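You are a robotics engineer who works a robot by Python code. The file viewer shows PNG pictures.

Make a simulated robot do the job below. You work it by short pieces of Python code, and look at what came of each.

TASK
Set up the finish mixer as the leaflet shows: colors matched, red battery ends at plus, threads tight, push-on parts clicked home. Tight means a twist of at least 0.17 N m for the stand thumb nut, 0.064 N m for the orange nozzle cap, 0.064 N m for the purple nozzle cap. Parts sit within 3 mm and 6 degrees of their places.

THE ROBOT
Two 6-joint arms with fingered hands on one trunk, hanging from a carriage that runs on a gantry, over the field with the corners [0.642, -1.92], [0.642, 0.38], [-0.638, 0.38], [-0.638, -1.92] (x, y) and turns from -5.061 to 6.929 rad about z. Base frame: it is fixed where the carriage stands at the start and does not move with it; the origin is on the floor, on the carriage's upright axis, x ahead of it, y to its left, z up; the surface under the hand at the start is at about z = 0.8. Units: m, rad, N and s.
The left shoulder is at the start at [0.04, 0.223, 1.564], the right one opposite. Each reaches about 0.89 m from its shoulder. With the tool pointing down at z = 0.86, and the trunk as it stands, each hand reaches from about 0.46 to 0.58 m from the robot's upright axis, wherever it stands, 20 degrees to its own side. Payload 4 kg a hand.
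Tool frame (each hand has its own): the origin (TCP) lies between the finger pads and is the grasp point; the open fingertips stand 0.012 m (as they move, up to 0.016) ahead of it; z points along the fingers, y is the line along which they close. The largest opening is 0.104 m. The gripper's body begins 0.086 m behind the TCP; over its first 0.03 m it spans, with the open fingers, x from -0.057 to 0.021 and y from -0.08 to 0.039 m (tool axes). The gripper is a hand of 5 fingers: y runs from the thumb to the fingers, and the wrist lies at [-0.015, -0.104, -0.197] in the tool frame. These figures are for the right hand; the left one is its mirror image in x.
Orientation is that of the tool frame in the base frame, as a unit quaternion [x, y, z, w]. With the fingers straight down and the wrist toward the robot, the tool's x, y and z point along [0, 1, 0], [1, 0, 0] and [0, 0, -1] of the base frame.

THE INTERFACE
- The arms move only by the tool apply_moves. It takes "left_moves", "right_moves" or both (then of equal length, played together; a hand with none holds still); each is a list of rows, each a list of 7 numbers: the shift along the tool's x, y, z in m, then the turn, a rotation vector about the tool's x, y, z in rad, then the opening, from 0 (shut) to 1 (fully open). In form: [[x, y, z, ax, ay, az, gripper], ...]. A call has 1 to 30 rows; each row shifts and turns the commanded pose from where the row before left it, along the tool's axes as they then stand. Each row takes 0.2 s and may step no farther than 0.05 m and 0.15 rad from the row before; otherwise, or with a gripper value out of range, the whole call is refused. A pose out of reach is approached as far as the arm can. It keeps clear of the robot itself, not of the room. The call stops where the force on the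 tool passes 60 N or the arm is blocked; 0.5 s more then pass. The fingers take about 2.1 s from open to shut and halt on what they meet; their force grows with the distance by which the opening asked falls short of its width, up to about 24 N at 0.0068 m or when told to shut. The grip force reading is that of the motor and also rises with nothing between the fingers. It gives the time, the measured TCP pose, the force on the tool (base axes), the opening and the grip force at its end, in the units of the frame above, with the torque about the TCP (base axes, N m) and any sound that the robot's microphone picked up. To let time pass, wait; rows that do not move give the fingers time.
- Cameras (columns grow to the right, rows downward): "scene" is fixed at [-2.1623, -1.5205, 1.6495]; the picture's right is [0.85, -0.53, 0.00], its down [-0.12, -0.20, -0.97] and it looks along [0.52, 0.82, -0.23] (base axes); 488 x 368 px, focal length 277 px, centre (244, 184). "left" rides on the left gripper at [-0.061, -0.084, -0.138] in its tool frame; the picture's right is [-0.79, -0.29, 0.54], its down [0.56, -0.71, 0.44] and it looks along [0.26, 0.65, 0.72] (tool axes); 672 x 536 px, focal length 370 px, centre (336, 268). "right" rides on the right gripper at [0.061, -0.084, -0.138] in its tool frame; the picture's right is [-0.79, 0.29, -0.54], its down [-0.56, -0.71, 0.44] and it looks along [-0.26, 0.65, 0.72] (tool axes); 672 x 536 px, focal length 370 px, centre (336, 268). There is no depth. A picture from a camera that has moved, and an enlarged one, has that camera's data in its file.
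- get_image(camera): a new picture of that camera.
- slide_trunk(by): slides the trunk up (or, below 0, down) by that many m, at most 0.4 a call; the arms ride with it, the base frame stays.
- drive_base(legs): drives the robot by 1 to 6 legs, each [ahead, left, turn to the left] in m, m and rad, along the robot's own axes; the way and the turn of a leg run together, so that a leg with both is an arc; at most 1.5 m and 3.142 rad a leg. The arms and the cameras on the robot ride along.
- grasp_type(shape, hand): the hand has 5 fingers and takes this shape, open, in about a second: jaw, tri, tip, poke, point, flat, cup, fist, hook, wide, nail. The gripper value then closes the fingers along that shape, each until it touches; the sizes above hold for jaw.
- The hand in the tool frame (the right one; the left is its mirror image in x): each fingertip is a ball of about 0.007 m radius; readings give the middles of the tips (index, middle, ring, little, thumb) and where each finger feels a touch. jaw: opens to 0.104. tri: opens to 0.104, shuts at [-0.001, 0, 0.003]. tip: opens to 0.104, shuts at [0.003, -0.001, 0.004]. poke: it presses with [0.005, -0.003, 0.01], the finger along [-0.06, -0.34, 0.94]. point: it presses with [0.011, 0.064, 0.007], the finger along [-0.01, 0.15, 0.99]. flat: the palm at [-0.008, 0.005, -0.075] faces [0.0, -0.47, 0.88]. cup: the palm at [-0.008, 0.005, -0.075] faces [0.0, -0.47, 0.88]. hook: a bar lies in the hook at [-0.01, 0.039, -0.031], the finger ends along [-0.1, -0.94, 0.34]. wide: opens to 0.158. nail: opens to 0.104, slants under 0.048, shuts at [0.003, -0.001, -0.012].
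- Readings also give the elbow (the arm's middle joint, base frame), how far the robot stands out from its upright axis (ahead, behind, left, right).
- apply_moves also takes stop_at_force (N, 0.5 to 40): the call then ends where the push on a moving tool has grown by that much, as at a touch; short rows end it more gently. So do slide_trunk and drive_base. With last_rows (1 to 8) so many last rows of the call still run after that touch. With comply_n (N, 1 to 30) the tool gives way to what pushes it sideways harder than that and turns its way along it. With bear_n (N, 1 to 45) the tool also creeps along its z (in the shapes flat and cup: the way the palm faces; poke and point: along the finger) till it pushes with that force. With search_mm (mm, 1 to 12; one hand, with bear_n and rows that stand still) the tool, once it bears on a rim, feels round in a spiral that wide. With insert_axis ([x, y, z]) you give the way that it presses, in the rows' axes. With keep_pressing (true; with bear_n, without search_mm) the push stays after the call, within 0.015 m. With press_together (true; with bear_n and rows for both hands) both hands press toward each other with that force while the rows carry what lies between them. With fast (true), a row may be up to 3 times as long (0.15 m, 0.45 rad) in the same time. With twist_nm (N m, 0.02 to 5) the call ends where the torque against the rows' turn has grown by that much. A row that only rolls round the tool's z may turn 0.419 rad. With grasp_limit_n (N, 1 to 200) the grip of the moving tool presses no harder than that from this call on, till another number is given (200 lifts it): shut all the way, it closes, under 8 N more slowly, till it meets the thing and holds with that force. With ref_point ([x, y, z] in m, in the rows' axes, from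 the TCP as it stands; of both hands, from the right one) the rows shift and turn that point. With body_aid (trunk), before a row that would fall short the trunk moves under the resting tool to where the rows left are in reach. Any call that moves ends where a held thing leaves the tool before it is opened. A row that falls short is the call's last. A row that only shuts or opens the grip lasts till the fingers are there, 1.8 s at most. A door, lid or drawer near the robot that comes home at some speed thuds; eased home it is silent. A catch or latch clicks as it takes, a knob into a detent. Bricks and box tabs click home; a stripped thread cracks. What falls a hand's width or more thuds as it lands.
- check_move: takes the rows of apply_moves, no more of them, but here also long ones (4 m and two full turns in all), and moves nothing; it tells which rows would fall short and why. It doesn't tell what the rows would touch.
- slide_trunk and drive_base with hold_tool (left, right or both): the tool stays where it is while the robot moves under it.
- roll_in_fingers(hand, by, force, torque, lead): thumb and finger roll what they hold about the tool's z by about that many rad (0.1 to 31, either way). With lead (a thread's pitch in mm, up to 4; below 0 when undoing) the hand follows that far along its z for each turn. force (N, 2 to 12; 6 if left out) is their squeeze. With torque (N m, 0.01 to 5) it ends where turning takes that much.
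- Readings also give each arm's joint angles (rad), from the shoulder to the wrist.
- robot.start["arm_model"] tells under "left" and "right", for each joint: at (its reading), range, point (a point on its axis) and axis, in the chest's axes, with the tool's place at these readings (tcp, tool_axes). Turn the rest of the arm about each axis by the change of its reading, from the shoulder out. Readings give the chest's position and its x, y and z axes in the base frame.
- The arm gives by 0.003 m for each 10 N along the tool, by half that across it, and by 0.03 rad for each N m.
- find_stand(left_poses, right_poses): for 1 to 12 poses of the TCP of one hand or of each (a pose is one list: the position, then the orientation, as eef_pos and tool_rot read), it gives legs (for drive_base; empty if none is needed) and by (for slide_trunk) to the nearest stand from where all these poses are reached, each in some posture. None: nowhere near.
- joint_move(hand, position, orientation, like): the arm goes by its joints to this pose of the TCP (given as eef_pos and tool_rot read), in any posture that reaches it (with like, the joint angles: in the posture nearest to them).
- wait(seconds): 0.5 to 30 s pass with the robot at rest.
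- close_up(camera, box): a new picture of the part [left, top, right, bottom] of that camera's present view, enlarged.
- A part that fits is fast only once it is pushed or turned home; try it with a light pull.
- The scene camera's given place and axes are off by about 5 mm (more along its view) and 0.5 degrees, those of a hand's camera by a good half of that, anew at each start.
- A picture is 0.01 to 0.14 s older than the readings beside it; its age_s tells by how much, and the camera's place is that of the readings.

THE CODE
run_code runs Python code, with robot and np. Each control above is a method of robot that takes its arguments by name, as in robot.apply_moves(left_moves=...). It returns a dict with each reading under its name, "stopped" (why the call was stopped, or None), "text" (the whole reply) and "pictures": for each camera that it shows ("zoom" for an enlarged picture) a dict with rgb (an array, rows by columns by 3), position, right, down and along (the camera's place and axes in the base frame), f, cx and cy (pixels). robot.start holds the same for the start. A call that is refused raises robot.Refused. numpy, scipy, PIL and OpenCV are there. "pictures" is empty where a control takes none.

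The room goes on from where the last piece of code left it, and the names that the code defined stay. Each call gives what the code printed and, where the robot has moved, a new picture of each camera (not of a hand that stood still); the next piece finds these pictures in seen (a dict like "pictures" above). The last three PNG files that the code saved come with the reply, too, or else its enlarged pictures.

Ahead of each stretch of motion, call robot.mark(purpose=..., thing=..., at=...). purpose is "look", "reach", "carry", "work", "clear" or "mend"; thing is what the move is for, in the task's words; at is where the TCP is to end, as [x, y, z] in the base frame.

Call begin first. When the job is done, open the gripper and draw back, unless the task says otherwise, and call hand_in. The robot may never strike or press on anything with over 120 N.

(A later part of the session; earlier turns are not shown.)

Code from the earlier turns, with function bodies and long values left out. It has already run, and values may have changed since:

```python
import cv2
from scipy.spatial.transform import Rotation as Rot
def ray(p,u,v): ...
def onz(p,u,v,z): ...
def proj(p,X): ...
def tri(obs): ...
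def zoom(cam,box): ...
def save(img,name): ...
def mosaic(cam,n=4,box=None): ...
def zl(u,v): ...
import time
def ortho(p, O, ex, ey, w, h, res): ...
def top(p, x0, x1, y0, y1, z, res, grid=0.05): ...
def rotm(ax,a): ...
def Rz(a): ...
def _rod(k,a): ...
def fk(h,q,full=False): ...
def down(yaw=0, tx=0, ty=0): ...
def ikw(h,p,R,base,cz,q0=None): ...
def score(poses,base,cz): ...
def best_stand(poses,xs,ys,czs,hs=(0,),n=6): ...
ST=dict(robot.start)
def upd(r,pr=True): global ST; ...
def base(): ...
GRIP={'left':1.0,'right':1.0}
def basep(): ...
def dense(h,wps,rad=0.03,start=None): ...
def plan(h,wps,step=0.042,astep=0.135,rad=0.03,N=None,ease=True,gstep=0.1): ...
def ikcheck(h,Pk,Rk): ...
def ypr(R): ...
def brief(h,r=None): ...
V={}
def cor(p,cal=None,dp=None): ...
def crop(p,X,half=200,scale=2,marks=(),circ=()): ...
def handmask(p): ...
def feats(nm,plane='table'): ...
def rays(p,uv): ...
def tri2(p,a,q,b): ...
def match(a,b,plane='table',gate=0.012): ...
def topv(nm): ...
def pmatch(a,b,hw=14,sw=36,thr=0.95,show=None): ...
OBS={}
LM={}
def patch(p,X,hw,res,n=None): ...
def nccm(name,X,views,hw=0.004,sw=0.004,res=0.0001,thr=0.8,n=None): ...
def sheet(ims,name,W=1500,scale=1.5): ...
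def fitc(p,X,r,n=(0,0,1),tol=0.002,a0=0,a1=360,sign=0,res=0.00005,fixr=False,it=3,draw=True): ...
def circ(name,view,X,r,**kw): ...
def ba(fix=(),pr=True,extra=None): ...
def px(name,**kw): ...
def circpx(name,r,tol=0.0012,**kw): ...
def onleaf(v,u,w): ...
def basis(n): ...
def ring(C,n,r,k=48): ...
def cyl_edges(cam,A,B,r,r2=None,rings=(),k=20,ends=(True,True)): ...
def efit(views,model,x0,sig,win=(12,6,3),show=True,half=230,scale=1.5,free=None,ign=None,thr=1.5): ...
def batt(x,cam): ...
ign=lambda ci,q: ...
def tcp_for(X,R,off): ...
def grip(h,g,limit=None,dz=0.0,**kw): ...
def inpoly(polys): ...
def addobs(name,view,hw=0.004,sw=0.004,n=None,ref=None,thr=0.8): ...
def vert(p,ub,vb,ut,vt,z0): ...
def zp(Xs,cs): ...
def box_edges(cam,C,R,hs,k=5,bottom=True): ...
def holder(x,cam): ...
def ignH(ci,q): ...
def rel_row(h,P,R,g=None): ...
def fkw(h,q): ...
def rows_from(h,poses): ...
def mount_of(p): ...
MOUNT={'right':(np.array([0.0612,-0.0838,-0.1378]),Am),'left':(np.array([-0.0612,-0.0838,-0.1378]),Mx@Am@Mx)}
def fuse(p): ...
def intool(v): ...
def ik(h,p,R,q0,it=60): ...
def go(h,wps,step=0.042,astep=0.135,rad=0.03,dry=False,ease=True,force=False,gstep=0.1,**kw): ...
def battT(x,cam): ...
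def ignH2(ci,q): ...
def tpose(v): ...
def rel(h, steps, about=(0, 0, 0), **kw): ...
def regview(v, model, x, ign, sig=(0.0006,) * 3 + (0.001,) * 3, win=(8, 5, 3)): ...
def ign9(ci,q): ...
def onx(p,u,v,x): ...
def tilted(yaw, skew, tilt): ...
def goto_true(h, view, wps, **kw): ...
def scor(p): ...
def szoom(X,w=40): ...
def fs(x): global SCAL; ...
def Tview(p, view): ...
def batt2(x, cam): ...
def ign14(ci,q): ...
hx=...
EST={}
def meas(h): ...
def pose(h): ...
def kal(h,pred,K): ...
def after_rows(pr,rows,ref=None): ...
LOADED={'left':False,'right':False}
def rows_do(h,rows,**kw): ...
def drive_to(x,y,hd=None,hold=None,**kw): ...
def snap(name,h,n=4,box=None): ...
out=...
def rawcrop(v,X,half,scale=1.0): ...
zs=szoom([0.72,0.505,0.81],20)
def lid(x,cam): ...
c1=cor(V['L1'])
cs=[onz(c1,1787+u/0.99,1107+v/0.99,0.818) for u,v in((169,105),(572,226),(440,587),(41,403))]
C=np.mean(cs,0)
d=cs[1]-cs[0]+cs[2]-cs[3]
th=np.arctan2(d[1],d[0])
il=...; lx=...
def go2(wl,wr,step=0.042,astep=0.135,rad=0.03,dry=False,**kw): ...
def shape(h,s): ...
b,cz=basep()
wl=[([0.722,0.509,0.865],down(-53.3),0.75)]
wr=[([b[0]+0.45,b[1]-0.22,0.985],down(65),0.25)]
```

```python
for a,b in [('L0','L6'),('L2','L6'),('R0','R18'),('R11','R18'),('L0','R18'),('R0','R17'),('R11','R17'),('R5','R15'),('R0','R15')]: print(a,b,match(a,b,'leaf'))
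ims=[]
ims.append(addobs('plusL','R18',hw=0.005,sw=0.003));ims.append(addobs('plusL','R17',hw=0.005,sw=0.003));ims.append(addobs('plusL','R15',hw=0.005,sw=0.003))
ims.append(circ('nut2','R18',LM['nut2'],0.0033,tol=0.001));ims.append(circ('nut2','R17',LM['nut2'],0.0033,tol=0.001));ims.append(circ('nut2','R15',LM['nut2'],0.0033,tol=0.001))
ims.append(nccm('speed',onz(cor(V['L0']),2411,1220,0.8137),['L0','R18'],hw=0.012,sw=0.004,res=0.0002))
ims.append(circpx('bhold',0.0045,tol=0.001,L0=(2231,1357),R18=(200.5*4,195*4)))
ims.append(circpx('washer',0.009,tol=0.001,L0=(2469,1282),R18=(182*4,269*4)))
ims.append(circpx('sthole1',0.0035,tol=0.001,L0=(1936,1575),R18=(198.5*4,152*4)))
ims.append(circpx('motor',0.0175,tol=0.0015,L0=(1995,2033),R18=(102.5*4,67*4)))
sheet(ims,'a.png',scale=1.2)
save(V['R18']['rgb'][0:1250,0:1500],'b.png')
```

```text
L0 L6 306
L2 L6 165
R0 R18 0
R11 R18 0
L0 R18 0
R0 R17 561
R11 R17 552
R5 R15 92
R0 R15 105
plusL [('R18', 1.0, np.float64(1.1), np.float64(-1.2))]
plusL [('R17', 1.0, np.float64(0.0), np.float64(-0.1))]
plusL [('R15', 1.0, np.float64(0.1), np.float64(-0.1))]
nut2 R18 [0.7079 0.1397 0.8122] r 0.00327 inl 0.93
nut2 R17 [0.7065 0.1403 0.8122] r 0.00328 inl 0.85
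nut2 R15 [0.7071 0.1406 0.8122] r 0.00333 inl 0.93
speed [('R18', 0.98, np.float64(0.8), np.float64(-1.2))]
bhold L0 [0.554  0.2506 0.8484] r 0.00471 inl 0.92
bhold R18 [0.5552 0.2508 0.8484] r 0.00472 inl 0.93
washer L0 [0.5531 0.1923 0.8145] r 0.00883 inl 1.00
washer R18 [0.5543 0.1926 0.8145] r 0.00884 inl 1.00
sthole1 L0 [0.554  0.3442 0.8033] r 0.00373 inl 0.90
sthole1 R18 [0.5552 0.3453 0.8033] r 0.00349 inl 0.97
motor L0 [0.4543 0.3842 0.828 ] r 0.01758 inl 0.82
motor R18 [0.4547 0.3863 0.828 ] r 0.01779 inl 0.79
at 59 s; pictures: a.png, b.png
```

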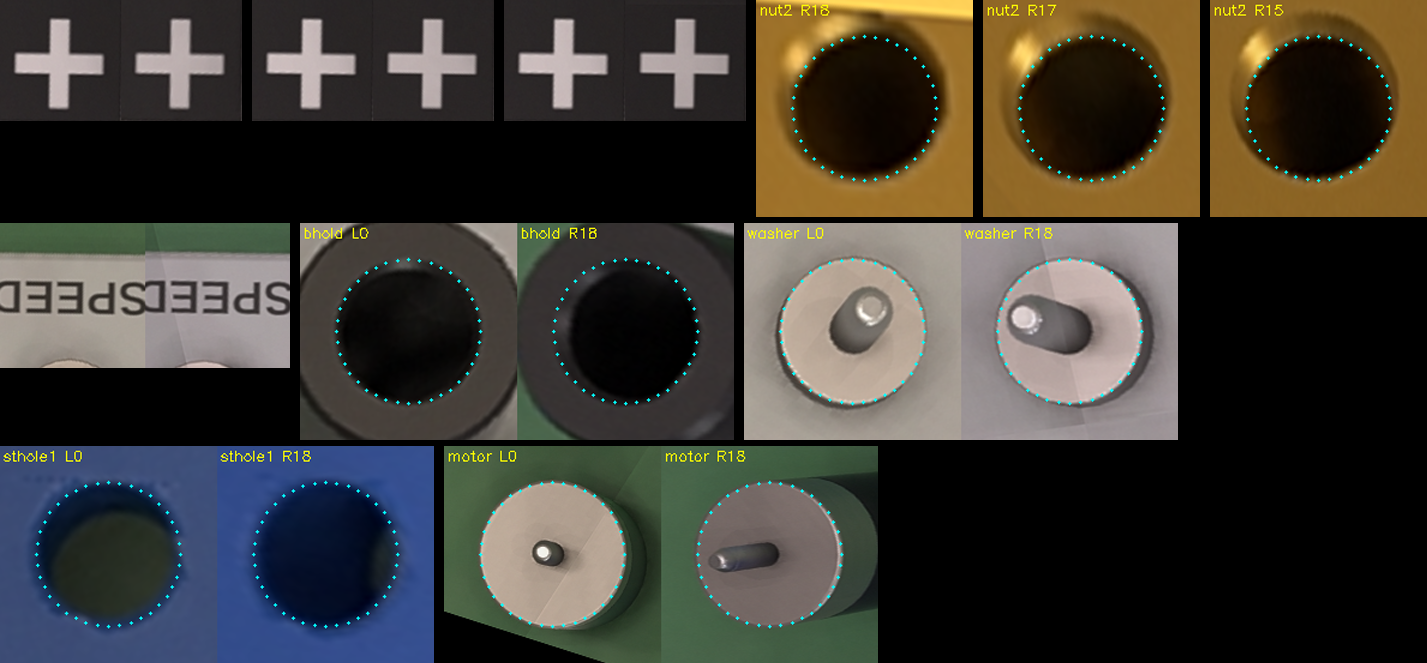

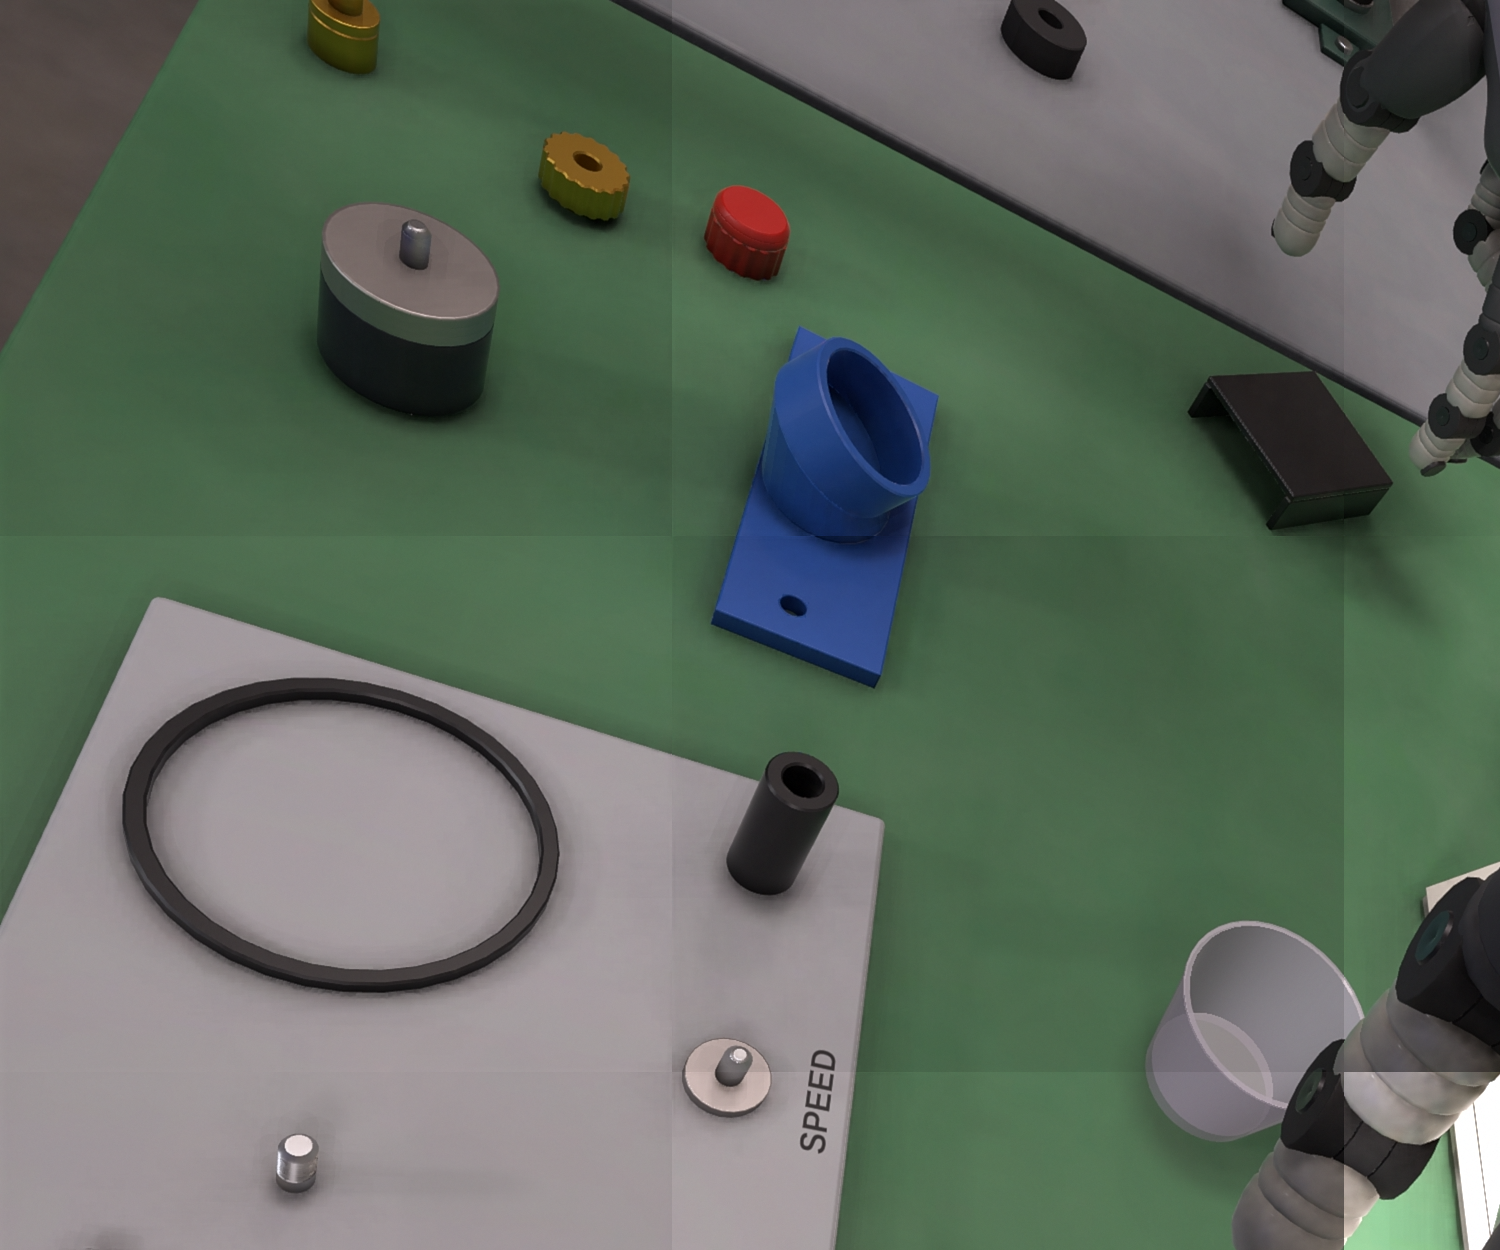

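```python
def modelobs(name,v,model,x,keys,ign=None,win=(20,12,6,3),sig=(0.002,)*3+(0.004,)*3):
    p=cor(V[v]);c=np.mean(keys,0)
    def m(d,cam):
        E=Rot.from_rotvec(d[3:]).as_matrix();P,T=model(x,cam);return (P-c)@E.T+c+d[:3],T@E.T
    d,im=efit([p],m,np.zeros(6),sig,win=win,ign=ign);E=Rot.from_rotvec(d[3:]).as_matrix()
    for i,k in enumerate(keys): OBS.setdefault(name+str(i),{})[v]=proj(p,E@(k-c)+c+d[:3]);LM.setdefault(name+str(i),k)
    return im[0]
lx[:3]=[0.7217,0.509,0.7998]
keys=[np.array([lx[0],lx[1],lx[2]+lx[6]])+Rz(lx[3])@[a*lx[4],b_*lx[5],0] for a,b_ in((1,1),(1,-1),(-1,-1))]
ims=[]
TH6=[[1180,1500],[1330,1510],[1400,1660],[1470,1715],[1580,1725],[1630,1790],[1620,1920],[1180,2000]]
for v,ig in(('L1',None),('L3',None),('L5',None),('L0',lambda ci,q:q[:,0]<1275),('L6',inpoly([TH6])),('R18',None)):
    ims.append(modelobs('lidc',v,lid,lx,keys,ig,sig=(0.002,)*3+(0.02,)*3))
sheet(ims,'a.png',scale=0.75)
def zp(Xs,cs): return [(Xs['ball'][2]-0.8061)/0.0004,(Xs['speed'][2]-Xs['plusL'][2])/0.0002,(Xs['plusR'][2]-Xs['plusL'][2])/0.0002]
t0=time.time();ba(extra=zp,pr=True);print(time.time()-t0)
```

```text
cost 138.11321325539078 
left [-0.2188  3.2435 -1.2923  0.6394 -0.4656  4.9917] sd [0.382  0.3865 0.5852 1.0503 0.9484 0.887 ] 
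right [-2.9244  2.5576  1.6993 -0.3086  0.9029  1.1797] sd [0.293  0.2918 0.439  0.7679 0.7057 0.6854]
trayFR [ 0.7237 -0.3008  0.8079] [0. 0.]
lf_br [ 0.7781 -0.0755  0.8297] [0.05 0.03 0.01 0.05 0.01 0.03 0.03]
lf_c1 [ 0.7737 -0.0848  0.822 ] [0.08 0.02 0.02 0.07 0.03 0.06 0.07]
lf_c2 [ 0.7679 -0.0907  0.812 ] [0.07 0.04 0.05 0.11 0.06 0.07 0.01]
lf_red [ 0.7781 -0.055   0.8297] [0.03 0.08 0.03 0.06 0.09 0.06]
syrO [ 0.701  -0.1755  0.8763] [0.08 0.03 0.07 0.1 ]
syrP [ 0.7018 -0.1356  0.8765] [0.04 0.03 0.04 0.05]
sock [ 0.6999 -0.2154  0.8152] [0.13 0.03 0.07 0.09 0.07]
ball [ 0.7864 -0.2507  0.8063] [0.22 0.15 0.09 0.06]
foot [ 0.9539 -0.1011  0.8043] [0.11 0.11]
trayNL [ 0.6259 -0.1084  0.807 ] [0.27 0.27]
rib0n [ 0.7125 -0.2507  0.8109] [0.26 0.26]
jig [ 0.6218 -0.3876  0.8141] [0.07 0.08 0.02]
capO [ 0.6701 -0.0637  0.8209] [0.1  0.03 0.04 0.04 0.05]
capP [ 0.7291 -0.0558  0.821 ] [0.03 0.03 0.04 0.02]
nut2 [0.7075 0.1406 0.8122] [0.07 0.05 0.16 0.03 0.13 0.1  0.12]
plusL [0.5281 0.025  0.8137] [0.12 0.06 0.05 0.1  0.08 0.06]
plusR [ 0.5519 -0.0481  0.8136] [0.02 0.04 0.06]
speed [0.5741 0.1917 0.8137] [0.01 0.01]
bhold [0.5549 0.2509 0.8494] [0.04 0.04]
washer [0.5538 0.1929 0.816 ] [0.05 0.05]
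sthole1 [0.5548 0.3442 0.8055] [0.12 0.12]
motor [0.4554 0.384  0.8309] [0.03 0.03]
lidc0 [0.7155 0.469  0.817 ] [0.12 0.46 0.04 0.27 0.47 0.29]
lidc1 [0.6825 0.5137 0.8165] [0.11 0.22 0.27 0.04 0.13 0.2 ]
lidc2 [0.73   0.5491 0.8171] [0.59 0.23 0.27 0.44 0.4  0.15]
L0 [ 0.19  0.27  0.05  0.7  -0.22  0.13]
L1 [-0.07  0.15  0.19  0.04  0.05  0.15]
L2 [ 0.35  0.29  0.04  0.04 -0.32  0.57]
L3 [-0.35 -0.84 -0.2  -0.81  0.36 -0.18]
L4 [ 0.03 -0.11  0.23 -0.42 -0.07  0.03]
L5 [-0.14  0.25 -0.14  0.35  0.08 -0.23]
L6 [ 0.03 -0.05 -0.14  0.24  0.08 -0.63]
R0 [-0.61 -0.19 -0.13  0.65  0.7  -1.02]
R1 [ 0.   -0.14 -0.22 -0.25  0.32 -0.55]
R11 [-0.13  0.1   0.3   0.39 -0.18 -0.02]
R12 [ 0.89 -0.4  -0.05 -0.12 -0.16 -0.57]
R15 [ 0.18  0.32  0.09 -0.72 -0.18  1.41]
R17 [-0.14 -0.09 -0.06 -1.43 -0.12  0.92]
R18 [-0.18  0.35 -0.05  0.54 -0.01 -0.54]
R2 [-0.37  0.07 -0.32  0.12 -0.04 -0.06]
R3 [-0.25  0.14  0.56  0.99  0.13  0.58]
R4 [ 0.23 -0.01  0.16  0.18  0.05 -0.38]
R5 [ 0.34 -0.28  0.2   0.11 -0.26  0.09]
R7 [ 0.02  0.18 -0.61  0.47  1.03  0.04]
25.687654495239258
at 59 s; pictures: a.png
```

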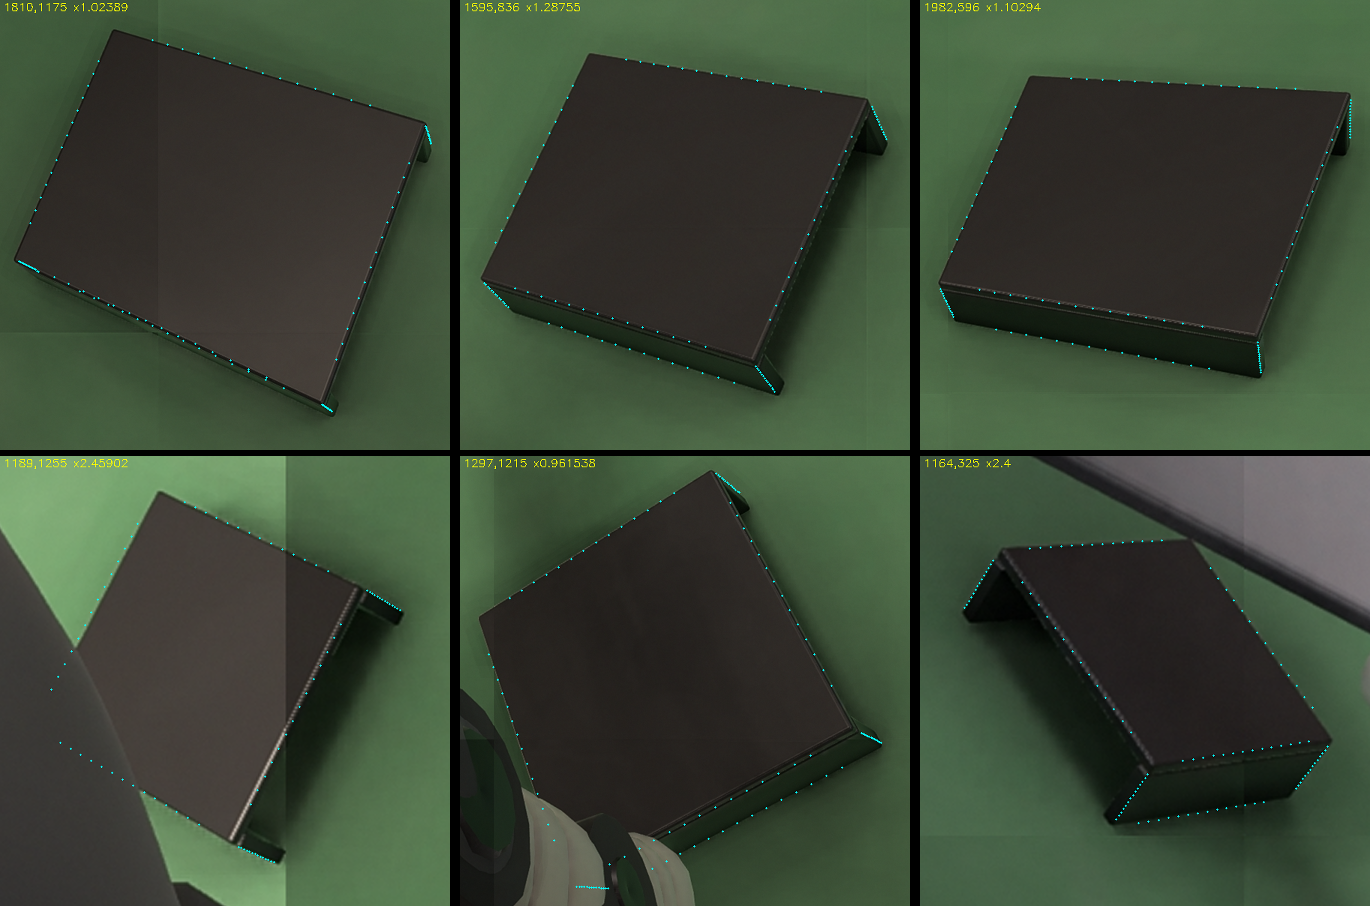

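```python
V['Z5']['dp']=V['R5']['dp']
igs=[None,None,None,lambda ci,q:q[:,0]<1275,inpoly([TH6]),None]
lx,il=efit(['L1','L3','L5','L0','L6','R18'],lid,[0.7226,0.509,0.8,lx[3],0.030,0.0277,0.017,0.003],[.003,.003,.001,.05,.002,.002,.002,.001],win=(8,5,3),ign=lambda ci,q:igs[ci](0,q) if igs[ci] else np.zeros(len(q),bool));print(lx*1e3,np.degrees(lx[3]))
yaw=np.degrees(lx[3])+90;R=down(yaw);T=tcp_for([lx[0],lx[1],0.8105],R,[0.0003,0,0.0036]);print(yaw,T)
robot.mark(purpose='reach',thing='battery lid',at=list(T))
goto_true('left','L6',[(T+[0,0,0.02],R,0.68),(T,R,0.66)],step=0.02,rad=0.01)
grip('left',0.0,limit=18)
snap('L7','left')
save(V['L7']['rgb'][900:1900,1000:2100],'a.png')
```

```text
[  722.8551   509.0927   799.1533 -2500.242     29.8024    27.8184    17.5986     3.    ] -143.25331640649935
-53.25331640649935 [0.7226 0.5089 0.8141]
left t 60.8 pos [0.7229 0.5093 0.8138] ypr [-53.2  -0.1  -0. ] F [0.0, -0.1, 0.4] T [-0.03, -0.03, -0.03] gap 0.0686 gf 0.1
  | left joints allow a turn about the tool's z of: [0.524, -1.396]
left t 63.9 pos [0.723  0.5095 0.8136] ypr [-53.3  -0.1   0. ] F [0.2, -0.6, 0.2] T [-0.01, 0.0, -0.02] gap 0.0 gf 16.7
  | left_mean force: [-0.15, -0.13, 0.06]
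  | right_mean force: [-0.11, 0.03, 0.05]
  | left joints allow a turn about the tool's z of: [0.524, -1.396]
  tips [-0.0061, 0.0042, 0.0044] [0.0095, 0.0034, 0.0038] [-0.0001, -0.0067, 0.0027]
at 64 s; pictures: scene, left, a.png
```

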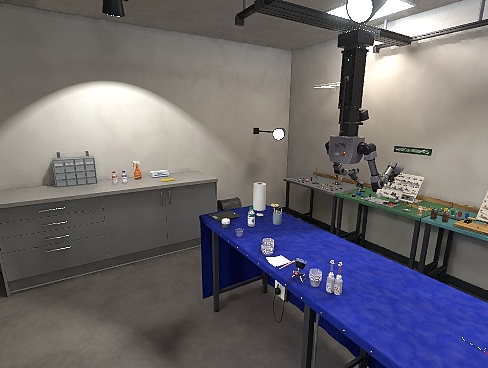

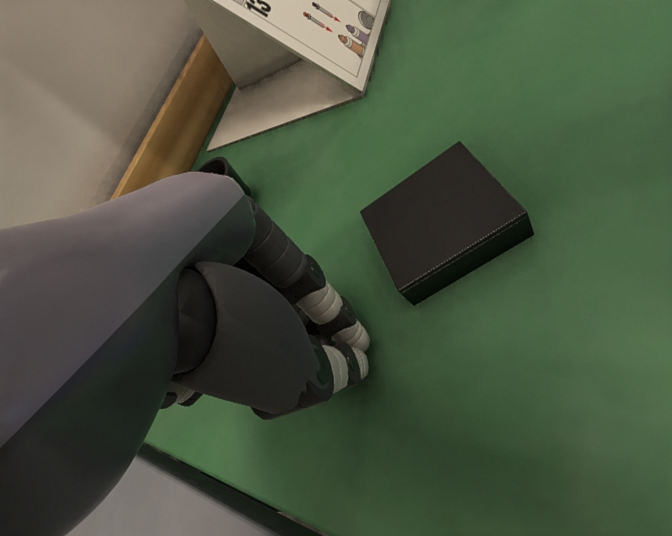

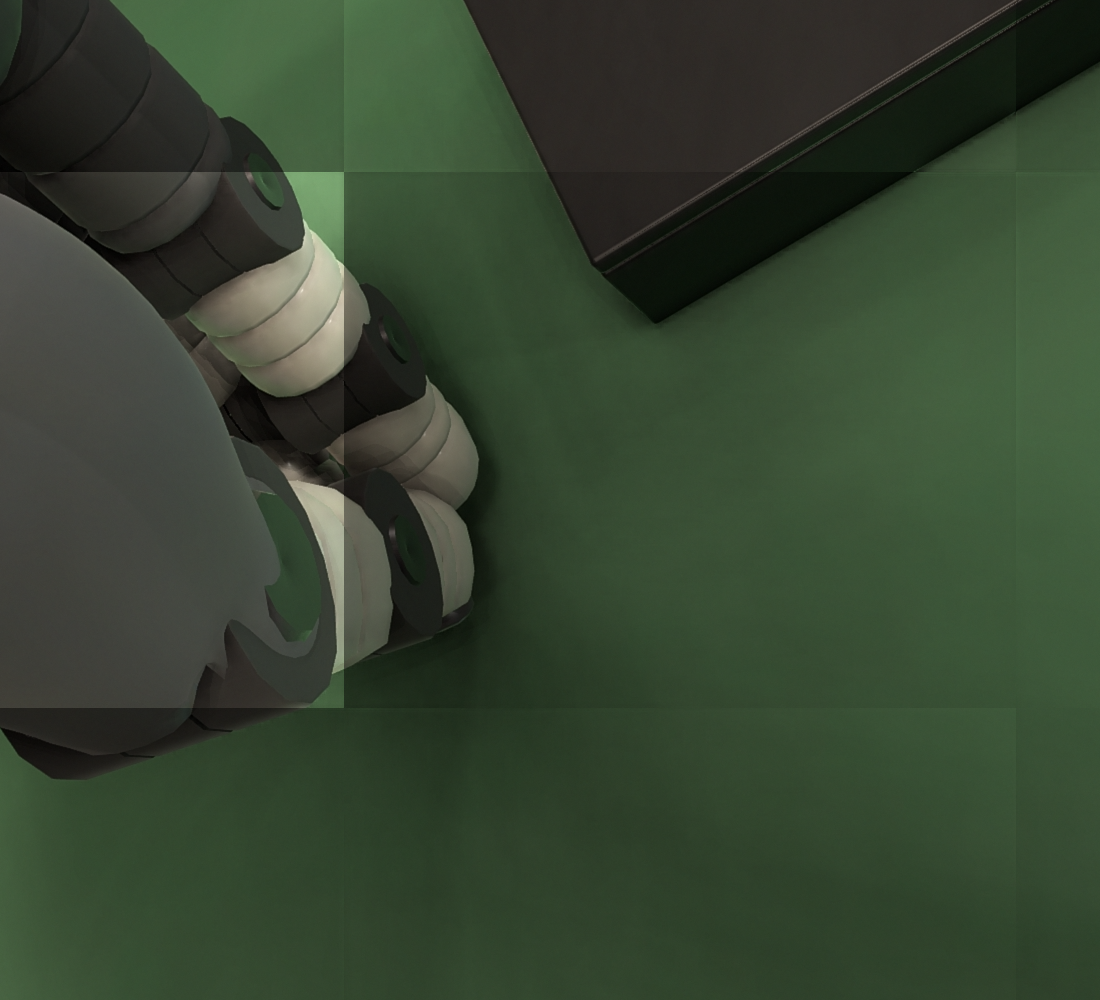

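```python
snap('R19','right');V['R19']['dp']=V['R18']['dp']
c1=cor(V['L7']);cs=[onz(c1,u*4,v*4,0.817) for u,v in((360.5,212.5),(460,142.5),(528,212),(398,290))];print(np.array(cs))
print([np.linalg.norm(cs[i]-cs[(i+1)%4]) for i in range(4)])
C=np.mean(cs,0);d=cs[1]-cs[0]+cs[2]-cs[3];th=np.arctan2(d[1],d[0]);print(C,np.degrees(th))
P,R=pose('left');print('in tool',R.T@(C-P))
save(V['R19']['rgb'][200:900,900:1700],'a.png')
save(V['L7']['rgb'][400:1400,1300:2300],'b.png')
print(ST['left_fingertips'])
```

```text
[[0.7304 0.4354 0.817 ]
 [0.6815 0.4018 0.817 ]
 [0.6499 0.4464 0.817 ]
 [0.6997 0.4799 0.817 ]]
[np.float64(0.05929477091953626), np.float64(0.05466422653551104), np.float64(0.060063846014641716), np.float64(0.05408888058487574)]
[0.6904 0.4409 0.817 ] -145.7962477430579
in tool [-0.0672  0.0355 -0.0034]
[[-0.0061, 0.0042, 0.0044], [0.0095, 0.0034, 0.0038], [0.0259, -0.0071, -0.0548], [0.0424, -0.0099, -0.0615], [-0.0001, -0.0067, 0.0027]]
at 64 s; pictures: a.png, b.png
```

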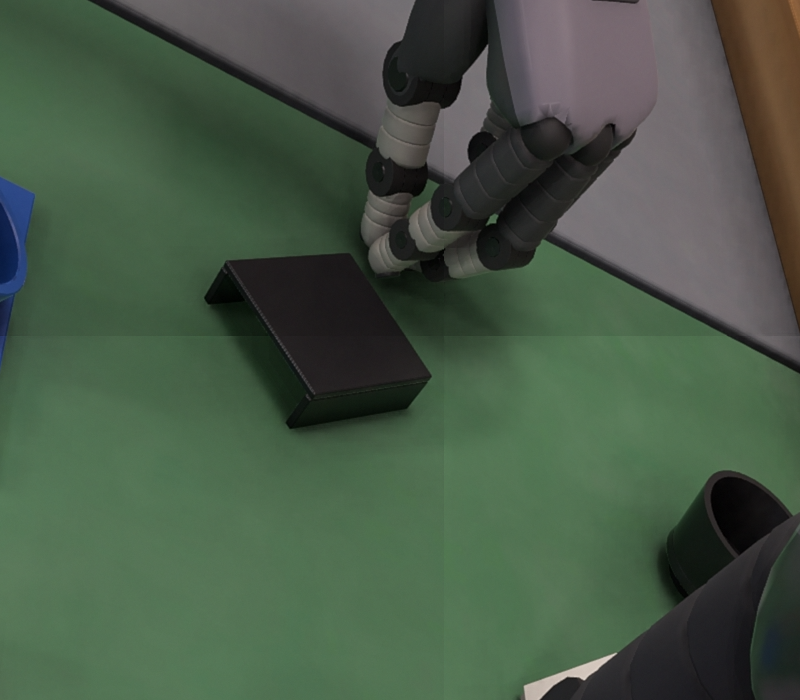

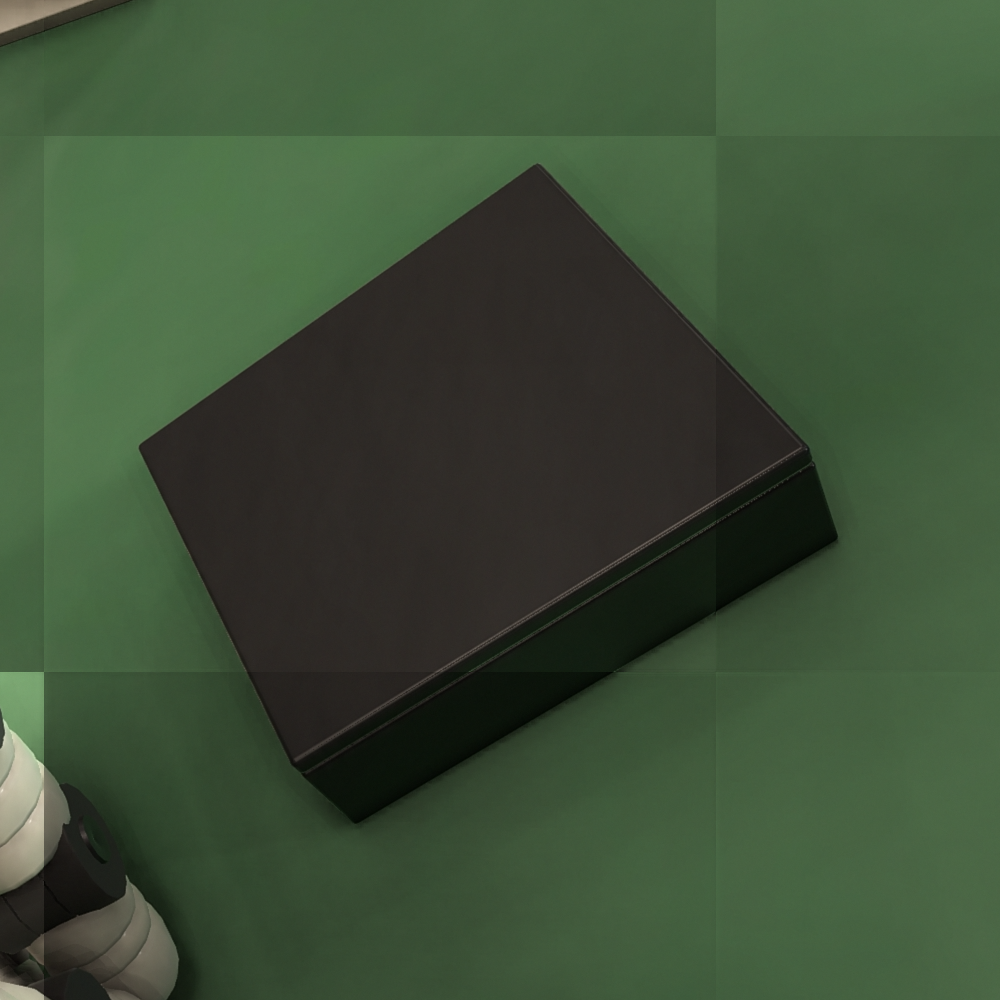

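```python
lx2,il=efit(['L7','R19'],lid,[0.6904,0.4409,0.7995,th,*lx[4:]],[.003,.003,.001,.05,.0003,.0003,.0003,.001],win=(14,8,5,3));print(lx2*1e3,np.degrees(lx2[3]))
yaw=np.degrees(lx2[3])+90;R=down(yaw);T=tcp_for([lx2[0],lx2[1],0.8115],R,[0.0003,0,0.0036]);print(yaw,T)
robot.mark(purpose='mend',thing='battery lid',at=list(T))
p,R0_=pose('left')
go('left',[(p+[0,0,0.035],R0_,0.3),(T+[0,0,0.035],R,0.68),(T,R,0.64)],step=0.025,rad=0.015)
snap('L8','left');print(ST['left_fingertips'])
def hzoom(h,X,w=112,name=None):
    P,R=pose(h);t,A=MOUNT[h];p=dict(h=h,tp=P,tR=R,position=P+R@t,f=370.4,cx=336,cy=268);p['right'],p['down'],p['along']=(R@A).T
    c=proj(cor(p),X);hh=w*536/672;x0=np.clip(c[0]-w/2,0,672-w);y0=np.clip(c[1]-hh/2,0,536-hh)
    z=zoom(h,[x0,y0,x0+w,y0+hh]);p.update(rgb=z['rgb'],f=z['f'],cx=z['cx'],cy=z['cy'],n=4)
    if name: V[name]=p
    return p
def big(p,name,s=1.6): save(cv2.resize(p['rgb'],None,fx=s,fy=s,interpolation=cv2.INTER_CUBIC),name)
big(hzoom('right',T+[0,0,0.02]),'a.png')
save(V['L8']['rgb'][900:1900,1000:2100],'b.png')
```

```text
[  690.0268   441.5062   800.6232 -2536.5654    29.7755    27.5658    17.7707     3.    ] -145.3344891092787
-55.33448910927871 [0.6898 0.4413 0.8151]
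left t 66.5 pos [0.6962 0.4388 0.8275] ypr [-55.4  -0.1  -0. ] F [0.7, -4.3, 25.6] T [0.4, 0.53, 0.15] gap 0.0425 gf 0.2
  | left_touch: [-, -, -, -, [-0.0074, -0.0273, 0.0115]]
  | left joints allow a turn about the tool's z of: [0.873, -0.524]
[[-0.0075, 0.0288, 0.0036], [0.0101, 0.0287, 0.0043], [0.0257, -0.0072, -0.0559], [0.0424, -0.0099, -0.0615], [-0.0029, -0.0239, 0.0025]]
at 67 s; pictures: scene, left, a.png, b.png
```

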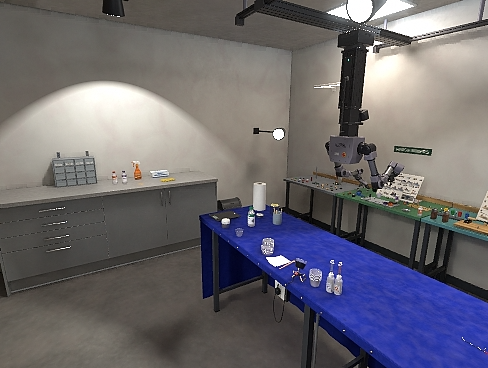

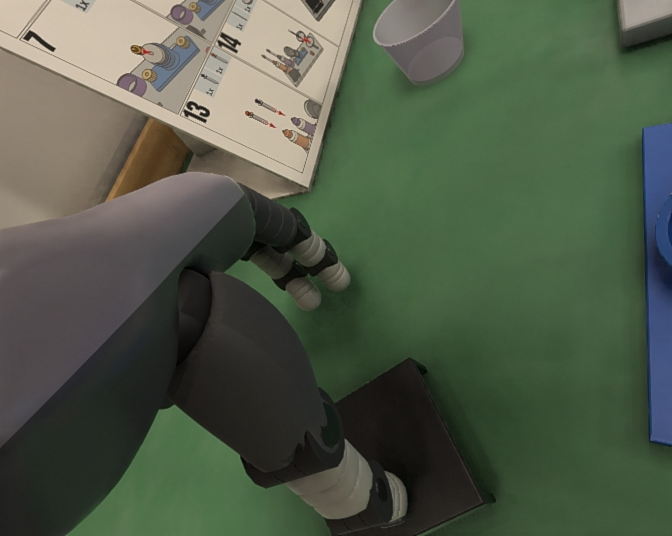

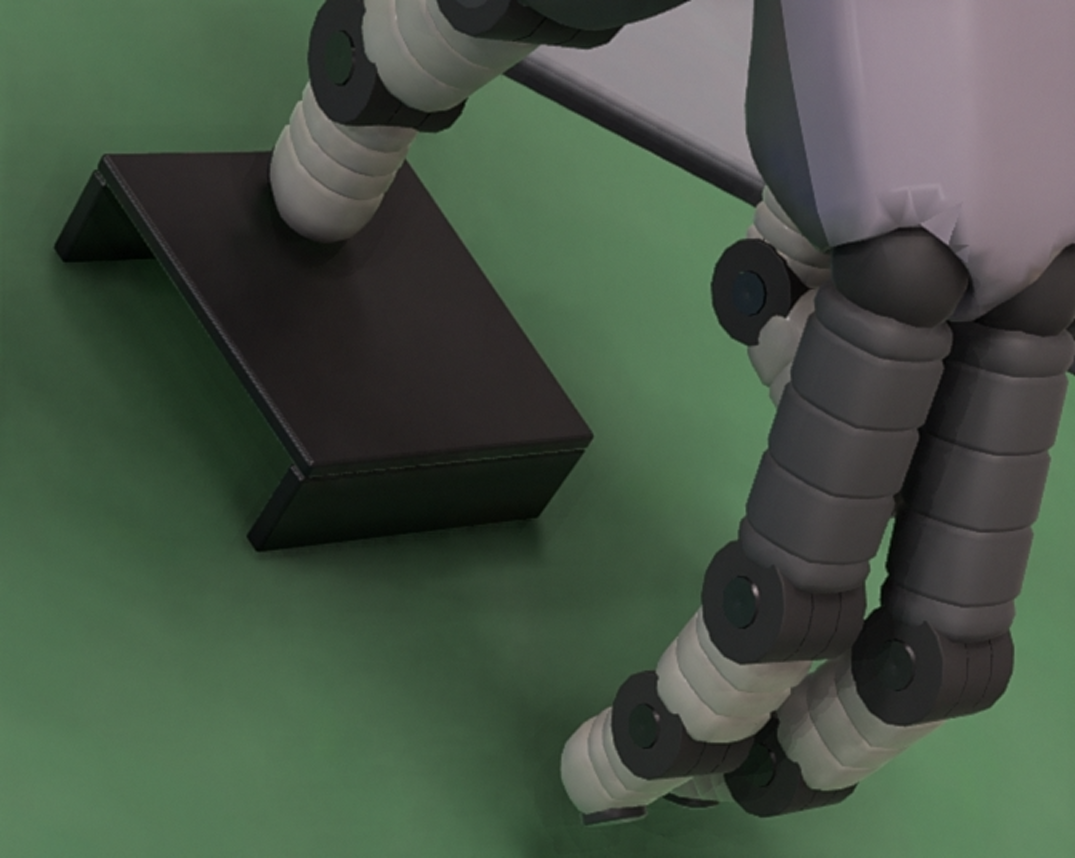

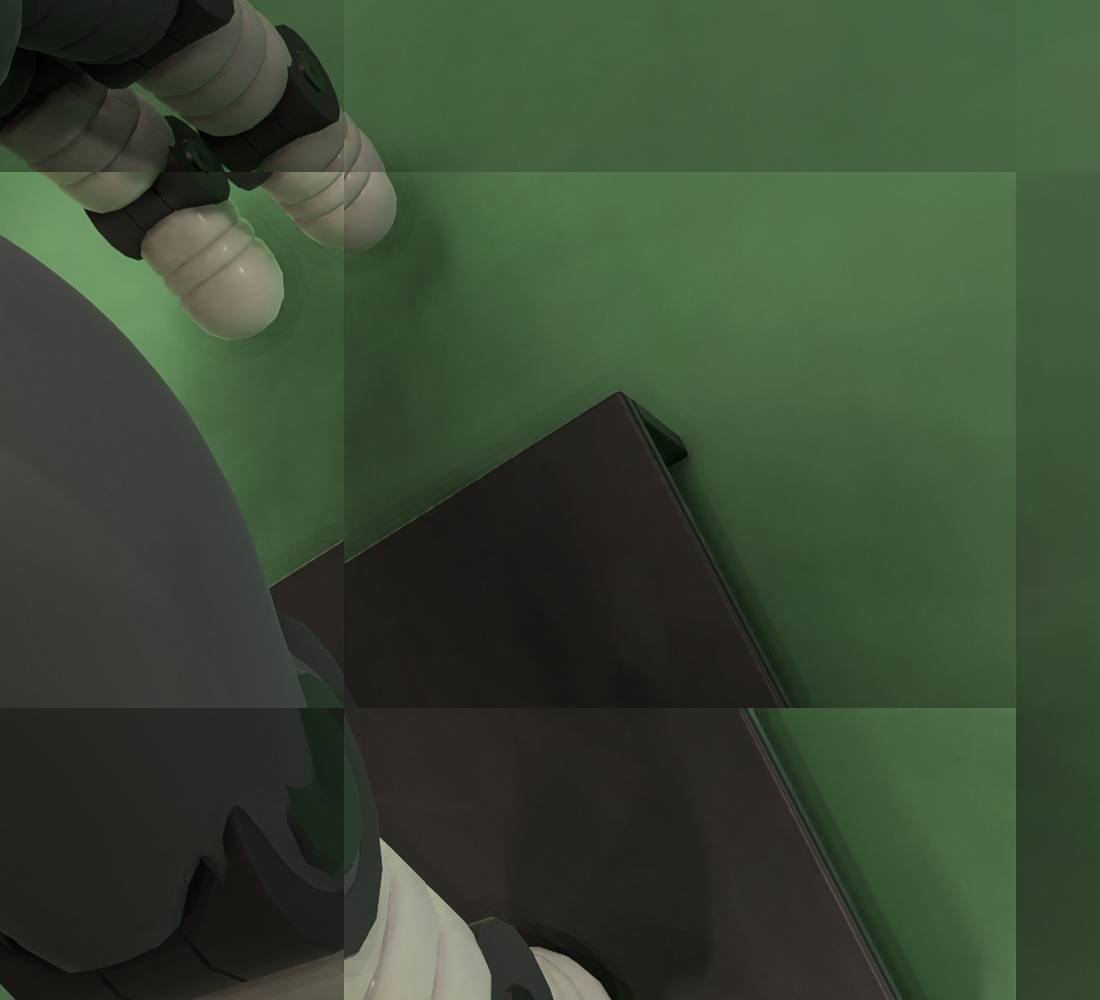

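```python
EST['left']=(T.copy(),R.copy())
robot.mark(purpose='mend',thing='battery lid',at=list(T+[0,0,0.035]))
go('left',[(T+[0,0,0.035],R,0.68)],step=0.02)
print(ST['left_fingertips'])
snap('L9','left');snap('R20','right',box=[170,0,400,200]);V['R20']['dp']=V['R18']['dp']
save(top(cor(V['L9']),0.62,0.76,0.38,0.54,0.8175,0.0002,0.01),'a.png')
```

```text
left t 68.1 pos [0.6901 0.4393 0.8511] ypr [-55.5  -0.   -0.1] F [0.0, 0.2, -0.2] T [0.0, 0.01, -0.02] gap 0.0698 gf 0.1
  | left joints allow a turn about the tool's z of: [1.047, -0.349]
[[-0.0092, 0.0399, 0.0037], [0.0102, 0.0392, 0.0036], [0.0253, -0.0073, -0.057], [0.0418, -0.0097, -0.0634], [0.0, -0.0396, 0.0036]]
at 68 s; pictures: scene, left, a.png
```

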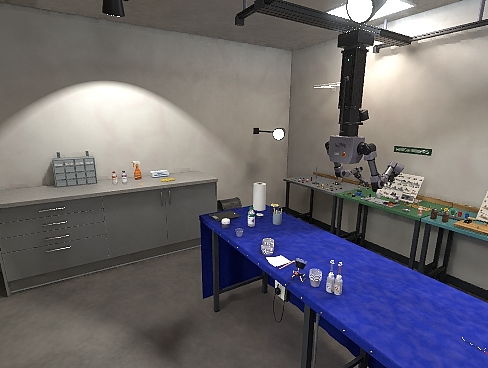

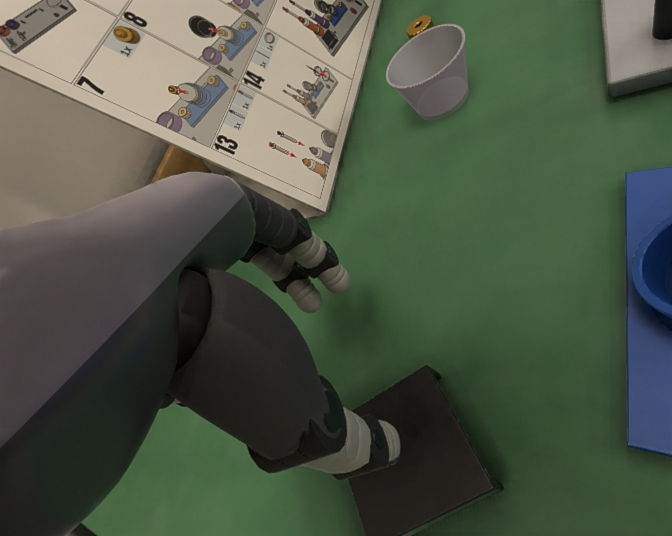

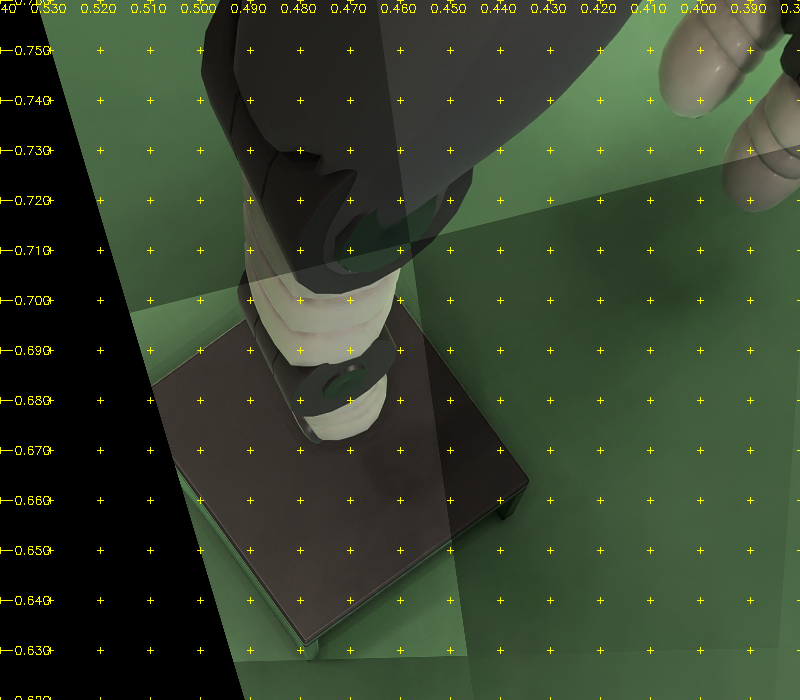

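```python
TH9=[[1180,1500],[1330,1500],[1400,1640],[1470,1660],[1580,1680],[1610,1750],[1600,1850],[1380,1920],[1180,2000]]
def ig9(ci,q): return (inpoly([TH9])(0,q)|(q[:,1]>2138)) if ci==0 else np.zeros(len(q),bool)
lx3,il=efit(['L9','R20'],lid,[0.672,0.4735,0.8,lx2[3],*lx2[4:]],[.003,.003,.001,.05,.0003,.0003,.0003,.001],win=(20,14,8,5,3),ign=ig9);print(lx3*1e3,np.degrees(lx3[3]))
sheet(il,'c.png',scale=0.8)
yaw=np.degrees(lx3[3])+90;R=down(yaw);T=tcp_for([lx3[0],lx3[1],0.8108],R,[0.0003,0,0.0036]);print(yaw,T)
robot.mark(purpose='mend',thing='battery lid',at=list(T))
go('left',[(T+[0,0,0.025],R,0.68)],step=0.02)
r=go('left',[(T,R,0.68)],step=0.005,ease=False,stop_at_force=3)
if not r['stopped']:
    grip('left',0.0,limit=6)
snap('L10','left')
big(hzoom('right',T+[0,0,0.01]),'a.png')
```

```text
[  671.3927   474.1885   799.8909 -2519.7082    29.8332    27.6513    17.7443     3.    ] -144.36864421120728
-54.36864421120728 [0.6711 0.474  0.8144]
left t 69.3 pos [0.6712 0.4742 0.8394] ypr [-54.3  -0.1  -0. ] F [0.1, 0.2, 0.2] T [0.02, 0.05, 0.01] gap 0.0699 gf 0.2
  | left joints allow a turn about the tool's z of: [1.222, -0.698]
left t 70.8 pos [0.6713 0.4747 0.8139] ypr [-54.3  -0.1  -0. ] F [0.5, 0.3, -0.2] T [-0.01, 0.0, 0.01] gap 0.0699 gf 0.2
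  | left joints allow a turn about the tool's z of: [1.047, -0.698]
left t 72.1 pos [0.6716 0.4749 0.8136] ypr [-54.3  -0.1  -0. ] F [0.6, -0.1, -0.1] T [-0.02, 0.01, -0.01] gap 0.0523 gf 6.0
  | left_mean force: [0.27, -0.1, 0.03]
  | left_touch: [[-0.0087, 0.0279, 0.0036], [0.0101, 0.0281, 0.0045], -, -, [-0.0004, -0.0285, 0.0032]]
  | right_mean force: [0.21, 0.3, -0.09]
  | left joints allow a turn about the tool's z of: [1.047, -0.698]
  tips [-0.0088, 0.0333, 0.0049] [0.0102, 0.033, 0.0035] [0.0006, -0.0333, 0.0026]
at 72 s; pictures: scene, left, c.png, a.png
```

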